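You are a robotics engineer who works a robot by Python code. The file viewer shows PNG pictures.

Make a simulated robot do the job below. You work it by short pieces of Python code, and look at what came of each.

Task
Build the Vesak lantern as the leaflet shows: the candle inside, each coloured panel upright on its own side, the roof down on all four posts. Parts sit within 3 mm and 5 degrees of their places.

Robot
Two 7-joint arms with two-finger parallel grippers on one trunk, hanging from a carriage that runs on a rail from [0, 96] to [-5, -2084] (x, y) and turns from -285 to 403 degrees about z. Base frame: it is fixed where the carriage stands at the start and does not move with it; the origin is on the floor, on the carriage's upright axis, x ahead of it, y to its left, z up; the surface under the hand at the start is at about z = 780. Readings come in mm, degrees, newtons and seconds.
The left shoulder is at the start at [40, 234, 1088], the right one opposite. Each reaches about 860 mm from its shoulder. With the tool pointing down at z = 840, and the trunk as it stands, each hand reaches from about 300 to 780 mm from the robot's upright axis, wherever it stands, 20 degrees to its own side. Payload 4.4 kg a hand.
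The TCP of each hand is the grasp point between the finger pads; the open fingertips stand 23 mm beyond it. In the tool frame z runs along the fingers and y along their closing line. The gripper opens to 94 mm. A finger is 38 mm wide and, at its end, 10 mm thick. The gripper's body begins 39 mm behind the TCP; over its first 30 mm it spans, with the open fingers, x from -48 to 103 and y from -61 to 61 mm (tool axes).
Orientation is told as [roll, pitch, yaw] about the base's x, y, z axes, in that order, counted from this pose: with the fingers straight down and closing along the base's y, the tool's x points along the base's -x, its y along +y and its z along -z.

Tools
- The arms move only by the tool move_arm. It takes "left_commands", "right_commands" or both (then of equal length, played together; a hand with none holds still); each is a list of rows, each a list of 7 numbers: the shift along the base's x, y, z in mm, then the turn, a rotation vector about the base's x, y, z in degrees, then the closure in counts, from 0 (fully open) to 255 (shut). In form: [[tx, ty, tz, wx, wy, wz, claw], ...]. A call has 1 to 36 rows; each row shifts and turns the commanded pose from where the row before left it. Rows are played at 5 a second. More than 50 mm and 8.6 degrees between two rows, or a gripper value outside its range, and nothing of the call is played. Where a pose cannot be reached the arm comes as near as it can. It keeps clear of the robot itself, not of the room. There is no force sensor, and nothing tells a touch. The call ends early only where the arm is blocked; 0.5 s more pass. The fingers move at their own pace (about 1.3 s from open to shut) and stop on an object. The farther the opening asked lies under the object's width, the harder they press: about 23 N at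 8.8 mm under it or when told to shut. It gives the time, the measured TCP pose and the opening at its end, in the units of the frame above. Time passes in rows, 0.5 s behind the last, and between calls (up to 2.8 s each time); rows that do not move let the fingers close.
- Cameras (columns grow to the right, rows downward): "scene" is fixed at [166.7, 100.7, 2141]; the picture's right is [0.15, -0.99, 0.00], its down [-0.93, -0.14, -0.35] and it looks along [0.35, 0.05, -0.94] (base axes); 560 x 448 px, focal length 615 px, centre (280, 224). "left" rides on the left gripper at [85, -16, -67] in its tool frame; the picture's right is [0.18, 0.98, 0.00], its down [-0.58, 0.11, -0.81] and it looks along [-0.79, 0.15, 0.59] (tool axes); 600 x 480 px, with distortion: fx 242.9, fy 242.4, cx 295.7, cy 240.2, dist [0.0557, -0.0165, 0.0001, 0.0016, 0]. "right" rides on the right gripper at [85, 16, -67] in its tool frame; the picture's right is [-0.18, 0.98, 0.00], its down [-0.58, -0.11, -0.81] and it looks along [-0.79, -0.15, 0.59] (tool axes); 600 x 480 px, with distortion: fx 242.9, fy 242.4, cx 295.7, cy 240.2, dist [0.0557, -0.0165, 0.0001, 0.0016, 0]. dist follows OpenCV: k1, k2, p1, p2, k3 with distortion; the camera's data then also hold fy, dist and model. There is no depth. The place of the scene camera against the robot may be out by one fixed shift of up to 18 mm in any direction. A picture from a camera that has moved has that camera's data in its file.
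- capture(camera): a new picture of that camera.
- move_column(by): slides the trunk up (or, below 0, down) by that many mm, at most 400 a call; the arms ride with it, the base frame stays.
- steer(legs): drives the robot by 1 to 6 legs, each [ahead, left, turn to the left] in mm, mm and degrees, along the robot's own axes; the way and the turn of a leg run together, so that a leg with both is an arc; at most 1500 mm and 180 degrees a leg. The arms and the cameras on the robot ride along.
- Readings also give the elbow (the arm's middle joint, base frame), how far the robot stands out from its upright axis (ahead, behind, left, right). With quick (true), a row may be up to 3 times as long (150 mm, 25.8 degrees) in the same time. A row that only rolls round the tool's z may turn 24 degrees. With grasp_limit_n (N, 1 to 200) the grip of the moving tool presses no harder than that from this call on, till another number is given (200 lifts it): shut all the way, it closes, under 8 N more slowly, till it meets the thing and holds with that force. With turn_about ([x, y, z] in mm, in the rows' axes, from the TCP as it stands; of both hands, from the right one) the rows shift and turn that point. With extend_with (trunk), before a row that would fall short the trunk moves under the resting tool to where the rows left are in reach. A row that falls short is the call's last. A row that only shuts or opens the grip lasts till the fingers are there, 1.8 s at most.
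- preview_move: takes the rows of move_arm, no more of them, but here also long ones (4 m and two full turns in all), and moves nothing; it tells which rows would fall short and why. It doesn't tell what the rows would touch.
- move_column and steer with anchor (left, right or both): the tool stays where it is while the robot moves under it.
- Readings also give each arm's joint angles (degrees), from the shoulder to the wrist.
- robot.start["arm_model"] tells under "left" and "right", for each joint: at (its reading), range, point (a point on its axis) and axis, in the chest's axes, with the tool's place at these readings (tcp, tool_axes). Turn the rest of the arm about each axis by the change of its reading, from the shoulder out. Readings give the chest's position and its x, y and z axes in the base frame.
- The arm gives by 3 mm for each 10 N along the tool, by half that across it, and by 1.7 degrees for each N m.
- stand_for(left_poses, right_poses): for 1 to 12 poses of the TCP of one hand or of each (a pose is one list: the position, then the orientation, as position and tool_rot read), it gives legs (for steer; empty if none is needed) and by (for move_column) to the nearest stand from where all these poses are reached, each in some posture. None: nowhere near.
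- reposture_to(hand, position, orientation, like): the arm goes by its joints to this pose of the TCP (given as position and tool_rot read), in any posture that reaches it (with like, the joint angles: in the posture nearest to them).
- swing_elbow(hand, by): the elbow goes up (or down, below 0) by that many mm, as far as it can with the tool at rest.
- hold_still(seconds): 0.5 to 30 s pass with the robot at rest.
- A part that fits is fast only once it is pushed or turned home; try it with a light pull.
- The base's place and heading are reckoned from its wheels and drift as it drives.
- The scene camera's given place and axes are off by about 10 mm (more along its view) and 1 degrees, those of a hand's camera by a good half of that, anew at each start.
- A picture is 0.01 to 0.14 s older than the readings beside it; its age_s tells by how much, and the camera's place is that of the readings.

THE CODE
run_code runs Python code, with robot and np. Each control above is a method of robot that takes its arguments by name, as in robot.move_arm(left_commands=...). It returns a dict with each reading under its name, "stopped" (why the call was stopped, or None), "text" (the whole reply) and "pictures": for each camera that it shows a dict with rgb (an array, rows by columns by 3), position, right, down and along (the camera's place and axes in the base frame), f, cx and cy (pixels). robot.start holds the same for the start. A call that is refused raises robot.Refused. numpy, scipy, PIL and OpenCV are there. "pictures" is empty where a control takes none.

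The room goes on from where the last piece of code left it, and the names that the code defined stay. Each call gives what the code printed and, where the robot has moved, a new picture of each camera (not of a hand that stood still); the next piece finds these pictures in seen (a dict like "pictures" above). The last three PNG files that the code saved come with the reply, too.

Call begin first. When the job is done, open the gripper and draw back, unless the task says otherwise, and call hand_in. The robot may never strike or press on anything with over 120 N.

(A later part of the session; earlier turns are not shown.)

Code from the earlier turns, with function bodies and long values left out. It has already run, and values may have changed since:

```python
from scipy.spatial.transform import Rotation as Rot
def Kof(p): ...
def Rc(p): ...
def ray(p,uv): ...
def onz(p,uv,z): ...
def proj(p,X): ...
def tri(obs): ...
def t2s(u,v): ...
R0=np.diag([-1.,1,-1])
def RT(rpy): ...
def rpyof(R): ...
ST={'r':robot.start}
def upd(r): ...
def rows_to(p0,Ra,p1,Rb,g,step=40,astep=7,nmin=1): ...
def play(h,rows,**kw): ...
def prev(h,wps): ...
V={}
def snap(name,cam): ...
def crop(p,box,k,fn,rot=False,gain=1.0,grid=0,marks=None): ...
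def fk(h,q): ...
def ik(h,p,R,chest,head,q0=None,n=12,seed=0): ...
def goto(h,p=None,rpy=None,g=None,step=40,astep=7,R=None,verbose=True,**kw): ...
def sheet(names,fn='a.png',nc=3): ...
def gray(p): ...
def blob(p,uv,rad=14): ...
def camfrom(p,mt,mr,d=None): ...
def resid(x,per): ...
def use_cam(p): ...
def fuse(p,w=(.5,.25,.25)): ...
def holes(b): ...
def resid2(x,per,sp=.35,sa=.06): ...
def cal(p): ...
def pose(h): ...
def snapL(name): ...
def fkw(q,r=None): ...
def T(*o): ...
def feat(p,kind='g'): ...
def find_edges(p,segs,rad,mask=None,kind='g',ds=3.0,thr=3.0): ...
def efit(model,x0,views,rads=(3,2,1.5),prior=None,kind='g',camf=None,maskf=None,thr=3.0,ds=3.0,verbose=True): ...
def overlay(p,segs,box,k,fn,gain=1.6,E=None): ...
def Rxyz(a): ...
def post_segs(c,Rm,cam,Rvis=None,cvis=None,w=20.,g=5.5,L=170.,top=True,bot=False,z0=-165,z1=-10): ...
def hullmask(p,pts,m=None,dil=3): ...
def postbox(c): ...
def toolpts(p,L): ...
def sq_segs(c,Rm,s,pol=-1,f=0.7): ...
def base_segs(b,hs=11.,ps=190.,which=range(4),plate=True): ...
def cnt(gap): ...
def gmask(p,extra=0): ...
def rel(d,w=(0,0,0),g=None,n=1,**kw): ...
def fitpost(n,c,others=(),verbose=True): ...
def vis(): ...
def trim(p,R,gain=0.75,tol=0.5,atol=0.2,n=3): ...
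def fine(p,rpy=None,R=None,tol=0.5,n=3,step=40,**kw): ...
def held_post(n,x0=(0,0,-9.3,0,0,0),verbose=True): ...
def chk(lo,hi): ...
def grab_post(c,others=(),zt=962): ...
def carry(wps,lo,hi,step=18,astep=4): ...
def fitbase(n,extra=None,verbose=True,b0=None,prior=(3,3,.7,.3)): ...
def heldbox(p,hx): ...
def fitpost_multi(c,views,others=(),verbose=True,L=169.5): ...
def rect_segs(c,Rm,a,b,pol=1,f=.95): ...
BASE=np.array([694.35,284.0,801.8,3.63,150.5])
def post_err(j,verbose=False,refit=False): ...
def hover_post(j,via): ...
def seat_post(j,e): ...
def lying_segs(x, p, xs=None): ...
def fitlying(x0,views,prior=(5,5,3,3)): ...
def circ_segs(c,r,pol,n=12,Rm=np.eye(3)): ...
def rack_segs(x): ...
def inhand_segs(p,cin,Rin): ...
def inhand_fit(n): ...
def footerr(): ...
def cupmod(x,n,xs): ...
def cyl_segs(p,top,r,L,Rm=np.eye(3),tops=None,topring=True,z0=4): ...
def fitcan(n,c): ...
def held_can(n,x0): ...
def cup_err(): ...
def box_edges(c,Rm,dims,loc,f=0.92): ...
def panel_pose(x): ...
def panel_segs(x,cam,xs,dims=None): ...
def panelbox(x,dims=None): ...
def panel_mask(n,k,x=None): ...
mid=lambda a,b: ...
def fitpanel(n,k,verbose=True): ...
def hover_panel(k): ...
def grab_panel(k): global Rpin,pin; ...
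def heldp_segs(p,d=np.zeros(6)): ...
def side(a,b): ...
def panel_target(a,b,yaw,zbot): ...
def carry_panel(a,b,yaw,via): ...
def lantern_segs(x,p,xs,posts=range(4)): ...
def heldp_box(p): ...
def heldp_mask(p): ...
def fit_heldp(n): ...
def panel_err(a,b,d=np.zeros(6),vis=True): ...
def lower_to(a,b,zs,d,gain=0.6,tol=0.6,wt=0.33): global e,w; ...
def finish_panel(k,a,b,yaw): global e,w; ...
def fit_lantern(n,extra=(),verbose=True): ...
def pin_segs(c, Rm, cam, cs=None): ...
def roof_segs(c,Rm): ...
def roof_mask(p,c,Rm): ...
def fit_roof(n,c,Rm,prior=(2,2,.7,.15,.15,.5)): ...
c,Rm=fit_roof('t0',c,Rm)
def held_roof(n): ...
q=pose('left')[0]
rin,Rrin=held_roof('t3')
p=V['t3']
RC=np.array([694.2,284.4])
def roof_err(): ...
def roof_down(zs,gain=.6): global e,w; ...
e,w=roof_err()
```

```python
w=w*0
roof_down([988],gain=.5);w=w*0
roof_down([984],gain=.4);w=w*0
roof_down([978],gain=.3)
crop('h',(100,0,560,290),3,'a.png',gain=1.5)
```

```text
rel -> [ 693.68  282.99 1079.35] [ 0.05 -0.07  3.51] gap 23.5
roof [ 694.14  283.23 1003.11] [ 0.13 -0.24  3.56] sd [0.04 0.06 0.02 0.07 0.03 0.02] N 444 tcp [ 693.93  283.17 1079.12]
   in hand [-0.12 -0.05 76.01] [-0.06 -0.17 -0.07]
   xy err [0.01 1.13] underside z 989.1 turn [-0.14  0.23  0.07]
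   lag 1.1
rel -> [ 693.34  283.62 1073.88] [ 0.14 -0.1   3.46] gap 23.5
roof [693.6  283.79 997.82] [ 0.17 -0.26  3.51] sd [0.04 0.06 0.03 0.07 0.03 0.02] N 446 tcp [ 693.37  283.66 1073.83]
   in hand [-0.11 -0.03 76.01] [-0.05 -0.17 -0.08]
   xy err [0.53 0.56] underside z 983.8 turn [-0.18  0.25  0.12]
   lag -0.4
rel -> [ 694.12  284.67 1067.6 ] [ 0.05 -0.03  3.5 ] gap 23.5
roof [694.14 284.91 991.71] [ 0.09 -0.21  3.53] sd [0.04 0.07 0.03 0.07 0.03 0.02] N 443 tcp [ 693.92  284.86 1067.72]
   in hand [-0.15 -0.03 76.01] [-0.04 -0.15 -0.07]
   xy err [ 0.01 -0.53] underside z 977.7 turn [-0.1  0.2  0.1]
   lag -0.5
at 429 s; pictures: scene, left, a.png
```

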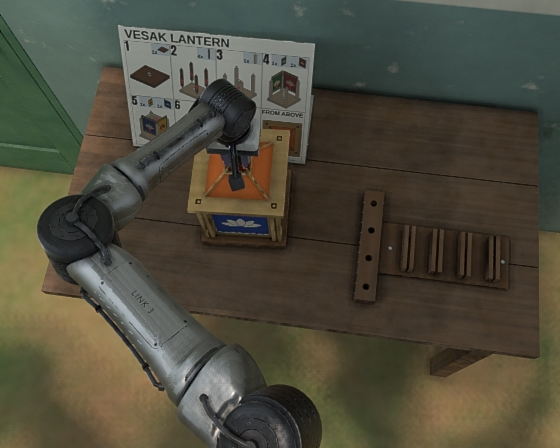

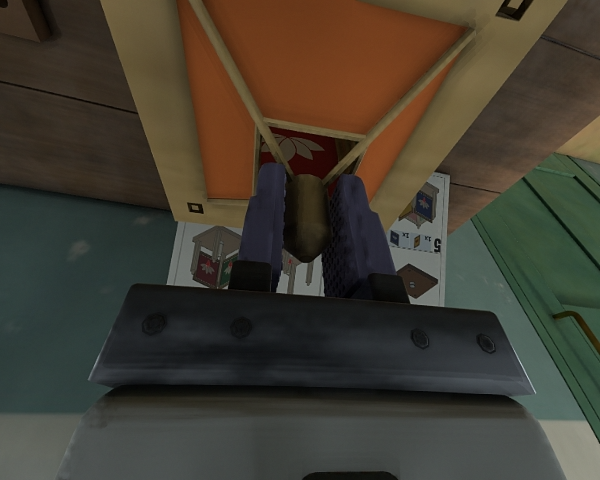

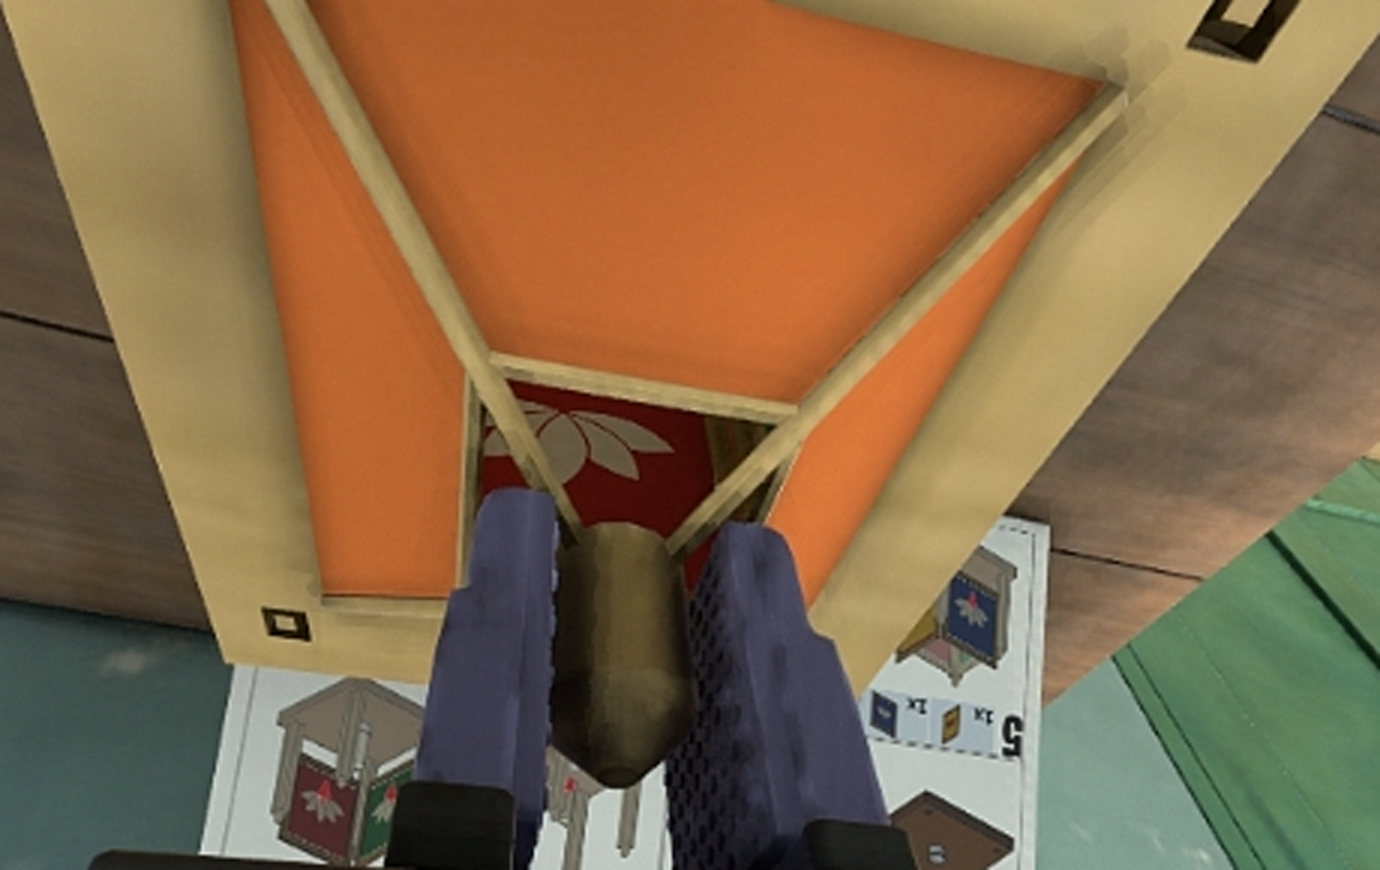

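```python
rel((0,0,-5.5),n=3);e,w=roof_err()
rel((0,0,-3.5),n=2);e,w=roof_err()
assert e[2]<974.5
rel((0,0,2.5));rel((0,0,0),g=cnt(50))
rel((0,0,60),n=4);snapL('z0')
c,Rm=fit_roof('z0',np.array([694.3,284.2,986.2]),Rxyz([0,0,3.63]),prior=(2,2,3,1,1,1))
overlay('z0',roof_segs(c,Rm),(100,0,560,290),3,'a.png')
```

```text
rel -> [ 694.84  284.14 1063.15] [ 0.06 -0.03  3.5 ] gap 23.5
roof [694.97 284.18 987.1 ] [ 0.2  -0.06  3.55] sd [0.04 0.09 0.03 0.09 0.03 0.02] N 431 tcp [ 694.83  284.29 1063.16]
   in hand [-0.1  -0.18 76.06] [-0.15 -0.04 -0.08]
   xy err [-0.78  0.17] underside z 973.1 turn [-0.2   0.05  0.08]
rel -> [ 694.93  283.69 1062.1 ] [ 0.05 -0.03  3.48] gap 23.5
roof [695.09 284.5  986.47] [-0.41 -0.01  3.54] sd [0.04 0.09 0.03 0.08 0.03 0.02] N 433 tcp [ 694.95  283.96 1062.3 ]
   in hand [-0.13  0.49 75.83] [ 0.44  0.01 -0.08]
   xy err [-0.9 -0. ] underside z 972.5 turn [0.41 0.04 0.09]
rel -> [ 694.69  284.24 1062.22] [ 0.05 -0.02  3.49] gap 23.5
rel -> [ 693.7   284.87 1059.42] [ 0.03 -0.01  3.47] gap 49.5
rel -> [ 693.26  284.73 1120.92] [ 0.03 -0.12  3.5 ] gap 49.5
roof [694.72 284.65 986.31] [-0.18 -0.02  3.54] sd [0.16 0.1  0.06 0.13 0.08 0.04] N 356 tcp [ 693.7   285.06 1120.86]
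at 433 s; pictures: scene, left, a.png
```

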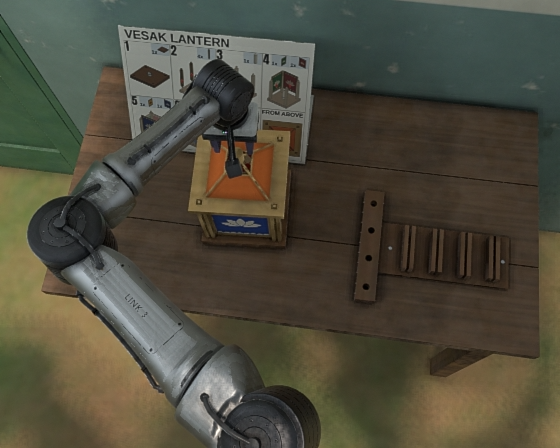

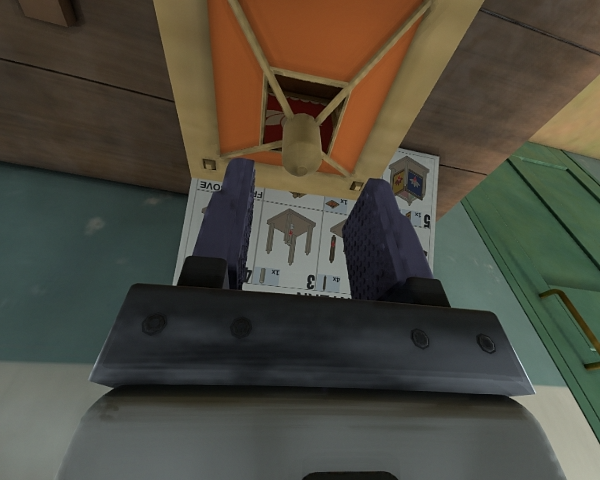

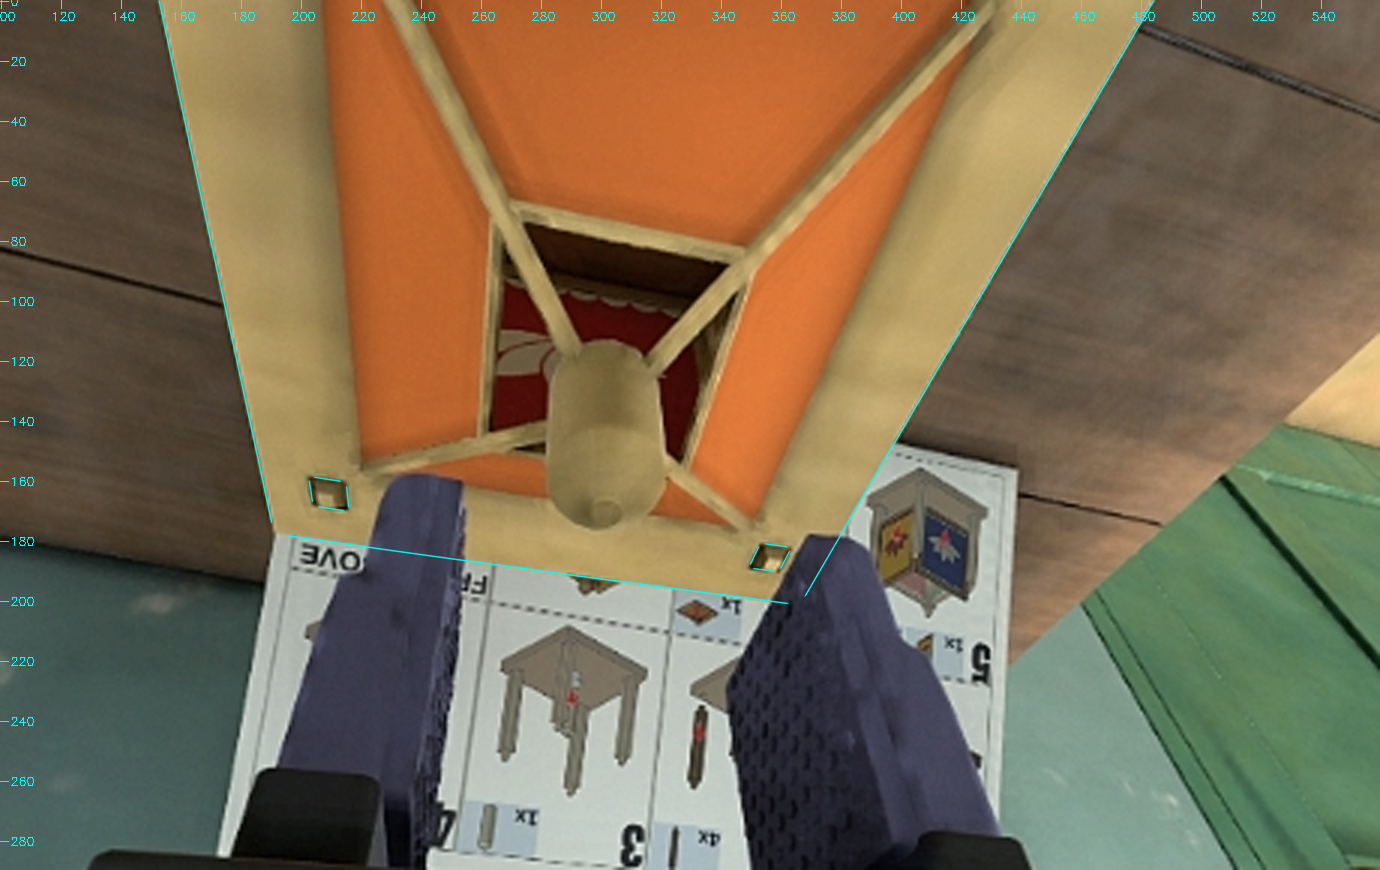

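```python
views=[([640,284,1170],[0,15,3.6]),([520,200,1150],[0,0,20]),([500,170,1000],[0,-25,30]),([660,60,1000],[0,-20,75])]
print(prev('left',views))
for i,(P,a) in enumerate(views):
    goto('left',P,a,g=0,step=30);snapL('y%d'%i)
c,Rm=fit_roof('y0',np.array([694.3,284.2,986.2]),Rxyz([0,0,3.63]),prior=(2,2,3,1,1,1))
crop('y0',(150,20,450,290),4,'a.png',gain=1.5,rot=True)
crop('y2',(150,40,450,300),4,'b.png',gain=1.8,rot=True)
crop('y3',(150,40,450,300),4,'c.png',gain=1.8,rot=True)
```

```text
every row is in reach
left at [ 639.6   284.13 1169.75] [-0.2, 15.3, 3.3] err [-0.4   0.13 -0.25] gap 93.9 q [108, 108, -106, 97, 95, -104, 40] t 434.7
left at [ 522.97  199.74 1150.86] [0.0, -0.3, 20.5] err [ 2.97 -0.26  0.86] gap 93.9 q [108, 117, -110, 134, 81, -93, 84] t 436.0
left at [498.81 168.72 999.08] [0.1, -24.8, 29.7] err [-1.19 -1.28 -0.92] gap 93.9 q [88, 94, -137, 136, 31, -76, 137] t 437.7
left at [ 659.15   61.7  1001.29] [0.1, -19.7, 75.1] err [-0.85  1.7   1.29] gap 93.9 q [86, 70, -118, 98, 74, -77, 154] t 439.7
roof [694.18 283.89 985.74] [0.59 0.29 3.5 ] sd [0.04 0.1  0.11 0.18 0.07 0.03] N 417 tcp [ 640.13  284.12 1169.37]
at 440 s; pictures: scene, left, a.png, b.png, c.png
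```

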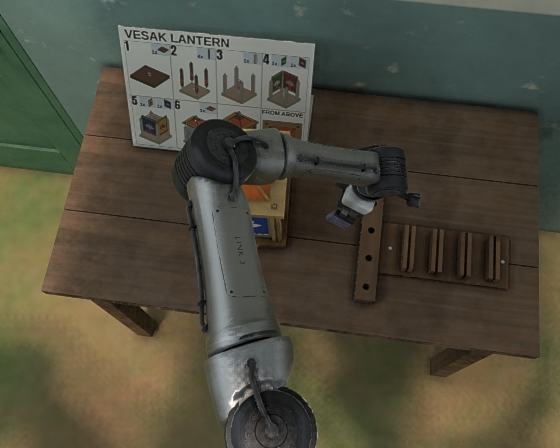

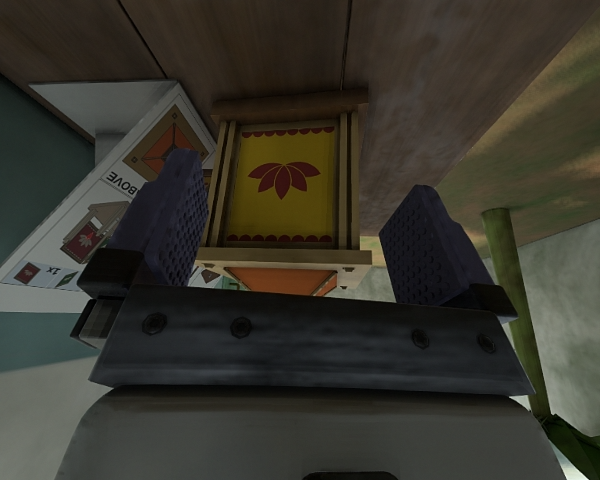

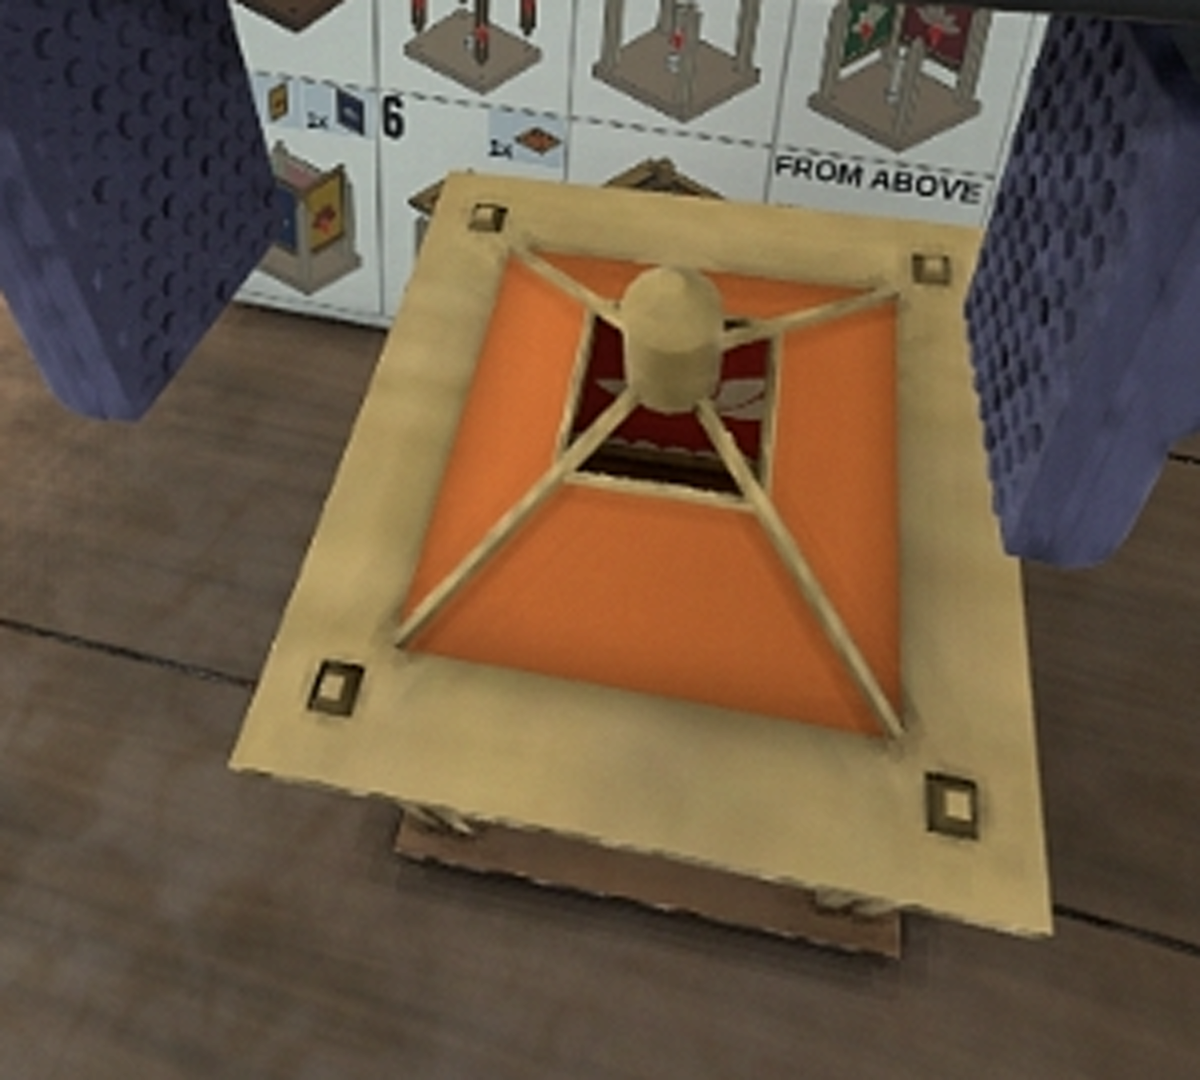

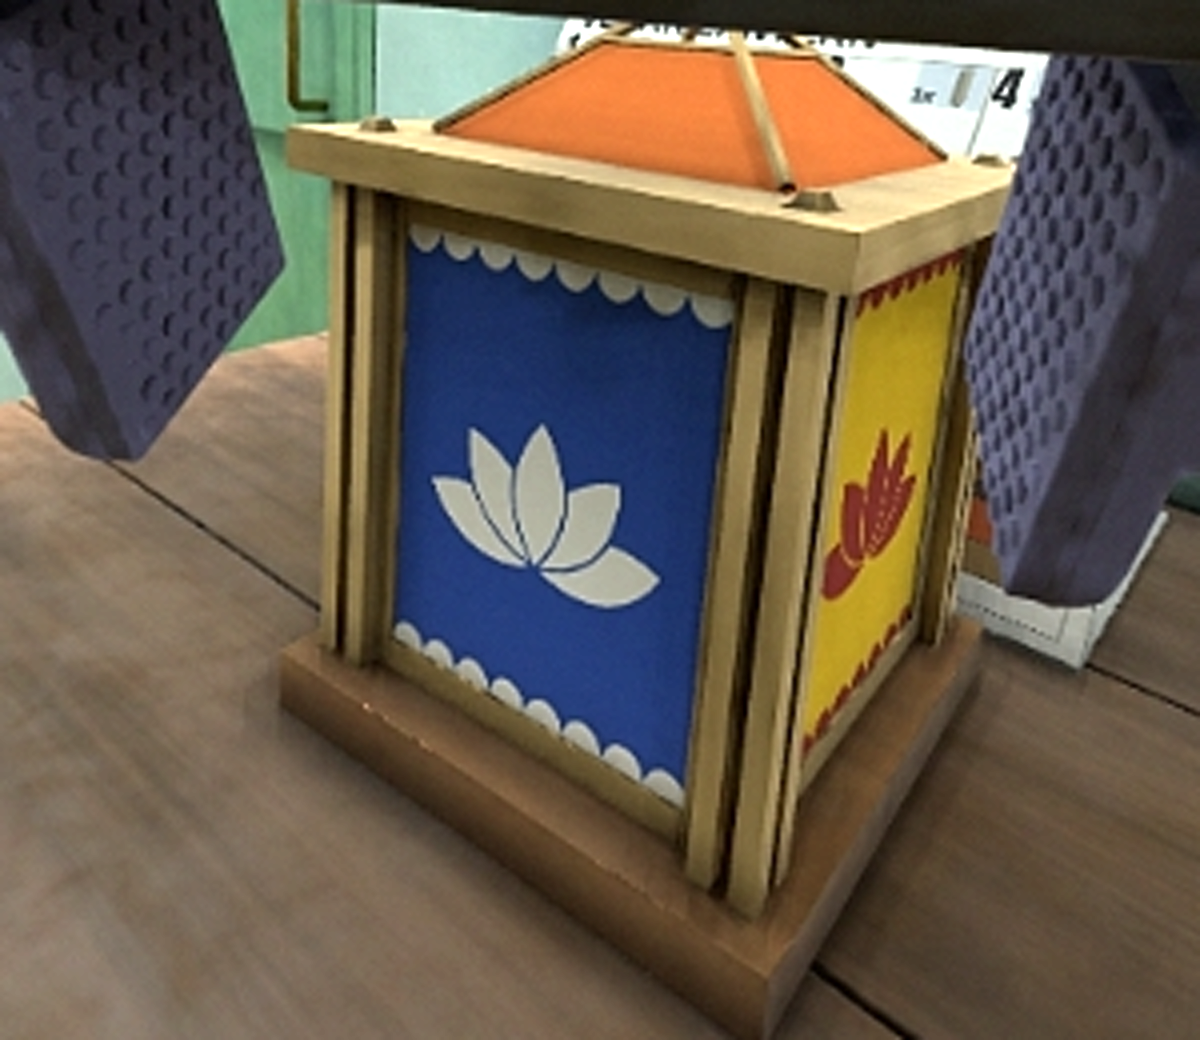

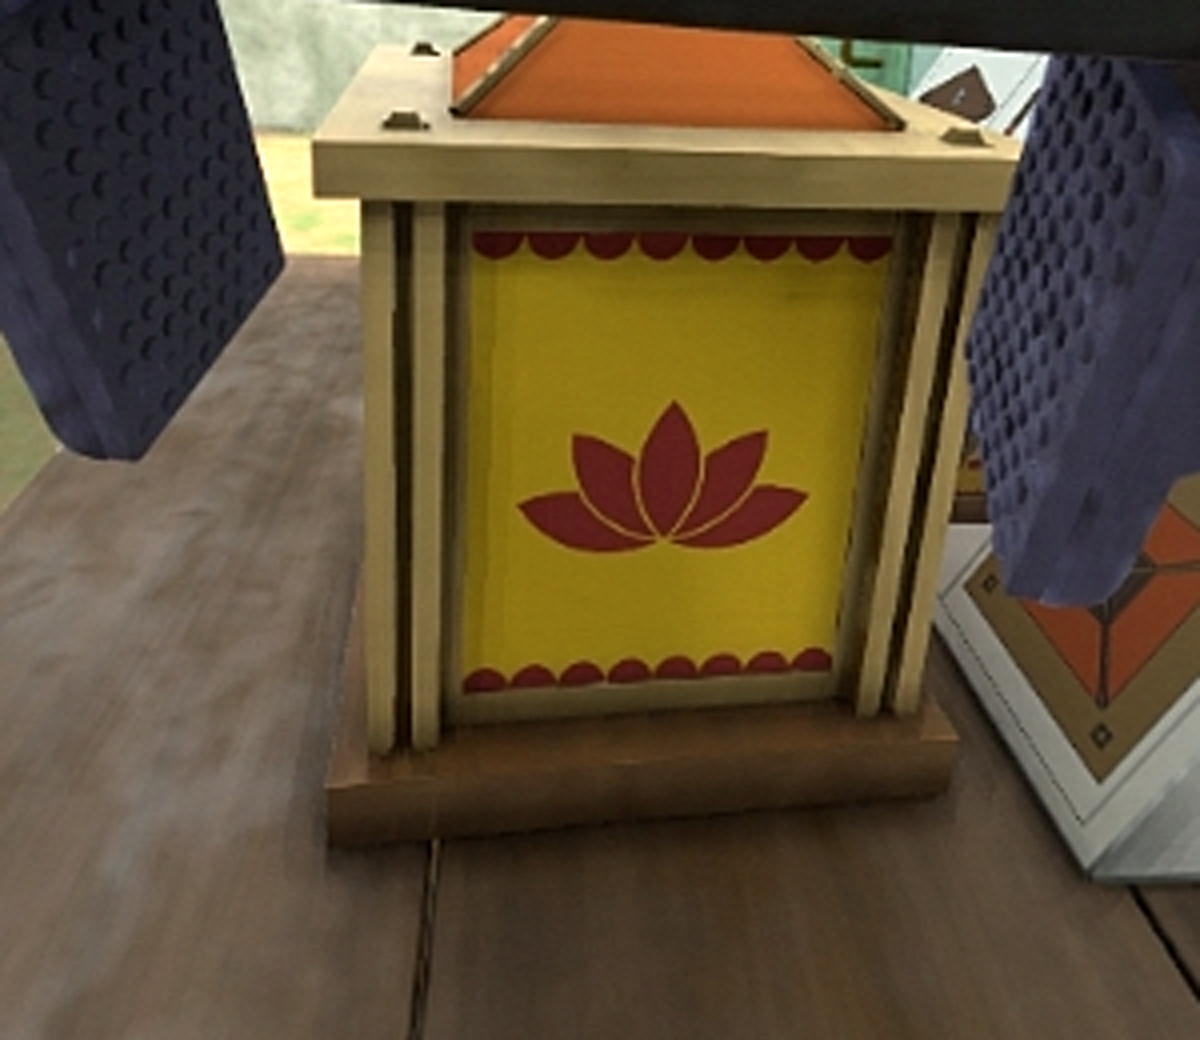

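```python
print(ST['r']['left_elbow'])
print(prev('left',[([620,0,1150],[0,0,45]),([480,-180,1200],[0,0,0])]))
goto('left',[620,0,1150],[0,0,45],g=0,step=30)
goto('left',[480,-180,1200],[0,0,0],step=30)
upd(robot.hold_still(seconds=2));print(ST['r']['left_elbow'])
sc=snap('sc','scene');crop(sc,(160,90,330,270),5,'a.png',gain=1.4)
```

```text
[547.1, 271.6, 1324.3]
every row is in reach
left at [ 618.97   -1.75 1149.4 ] [0.0, -0.3, 44.9] err [-1.03 -1.75 -0.6 ] gap 93.9 q [98, 77, -105, 111, 88, -82, 124] t 441.4
left at [ 481.66 -177.29 1200.62] [-0.2, 0.0, 0.1] err [1.66 2.71 0.62] gap 93.9 q [102, 50, -102, 116, 96, -84, 111] t 444.1
[569.4, 135.9, 1395.1]
at 446 s; pictures: scene, left, a.png
```

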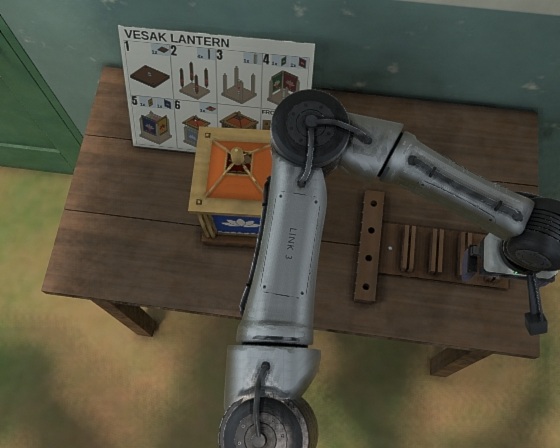

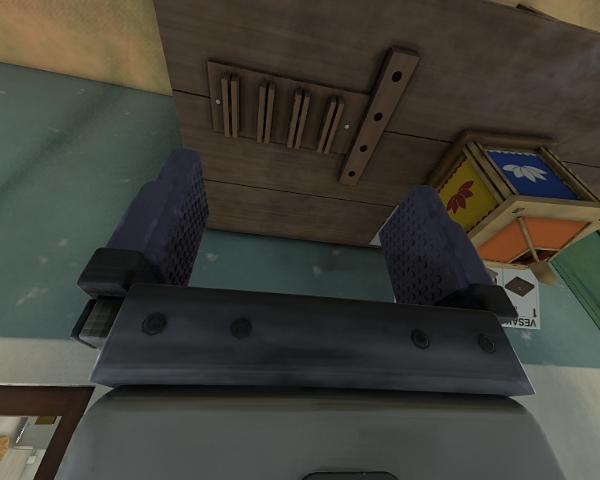

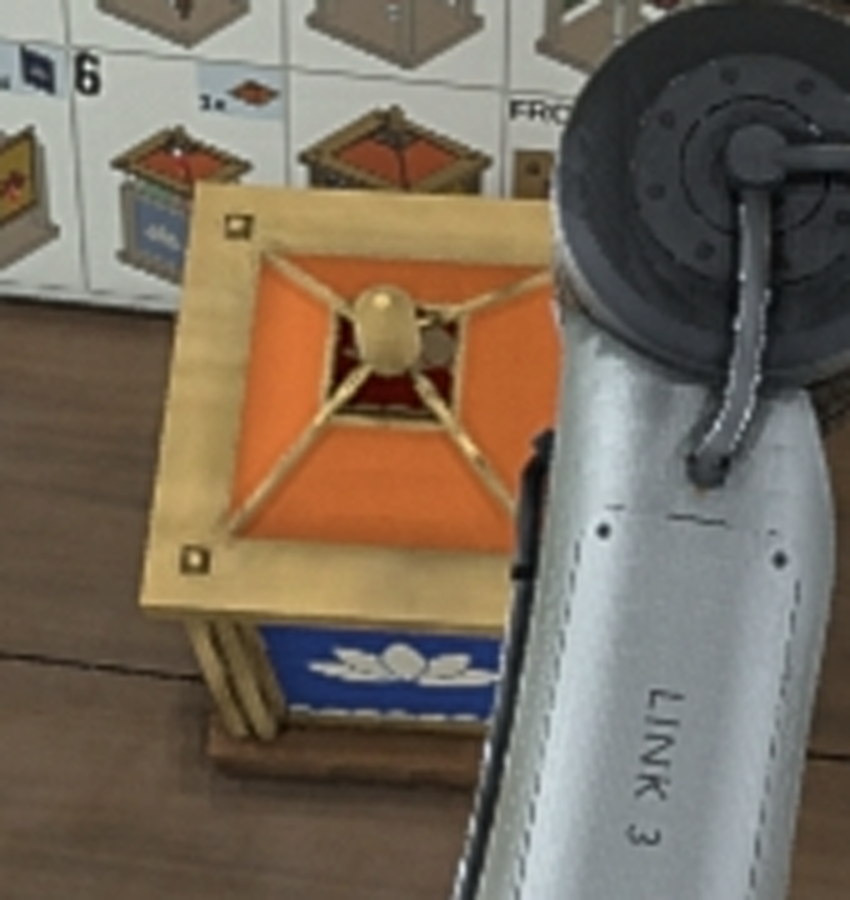

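Request:
hand_in()

```text
Handed in.
```

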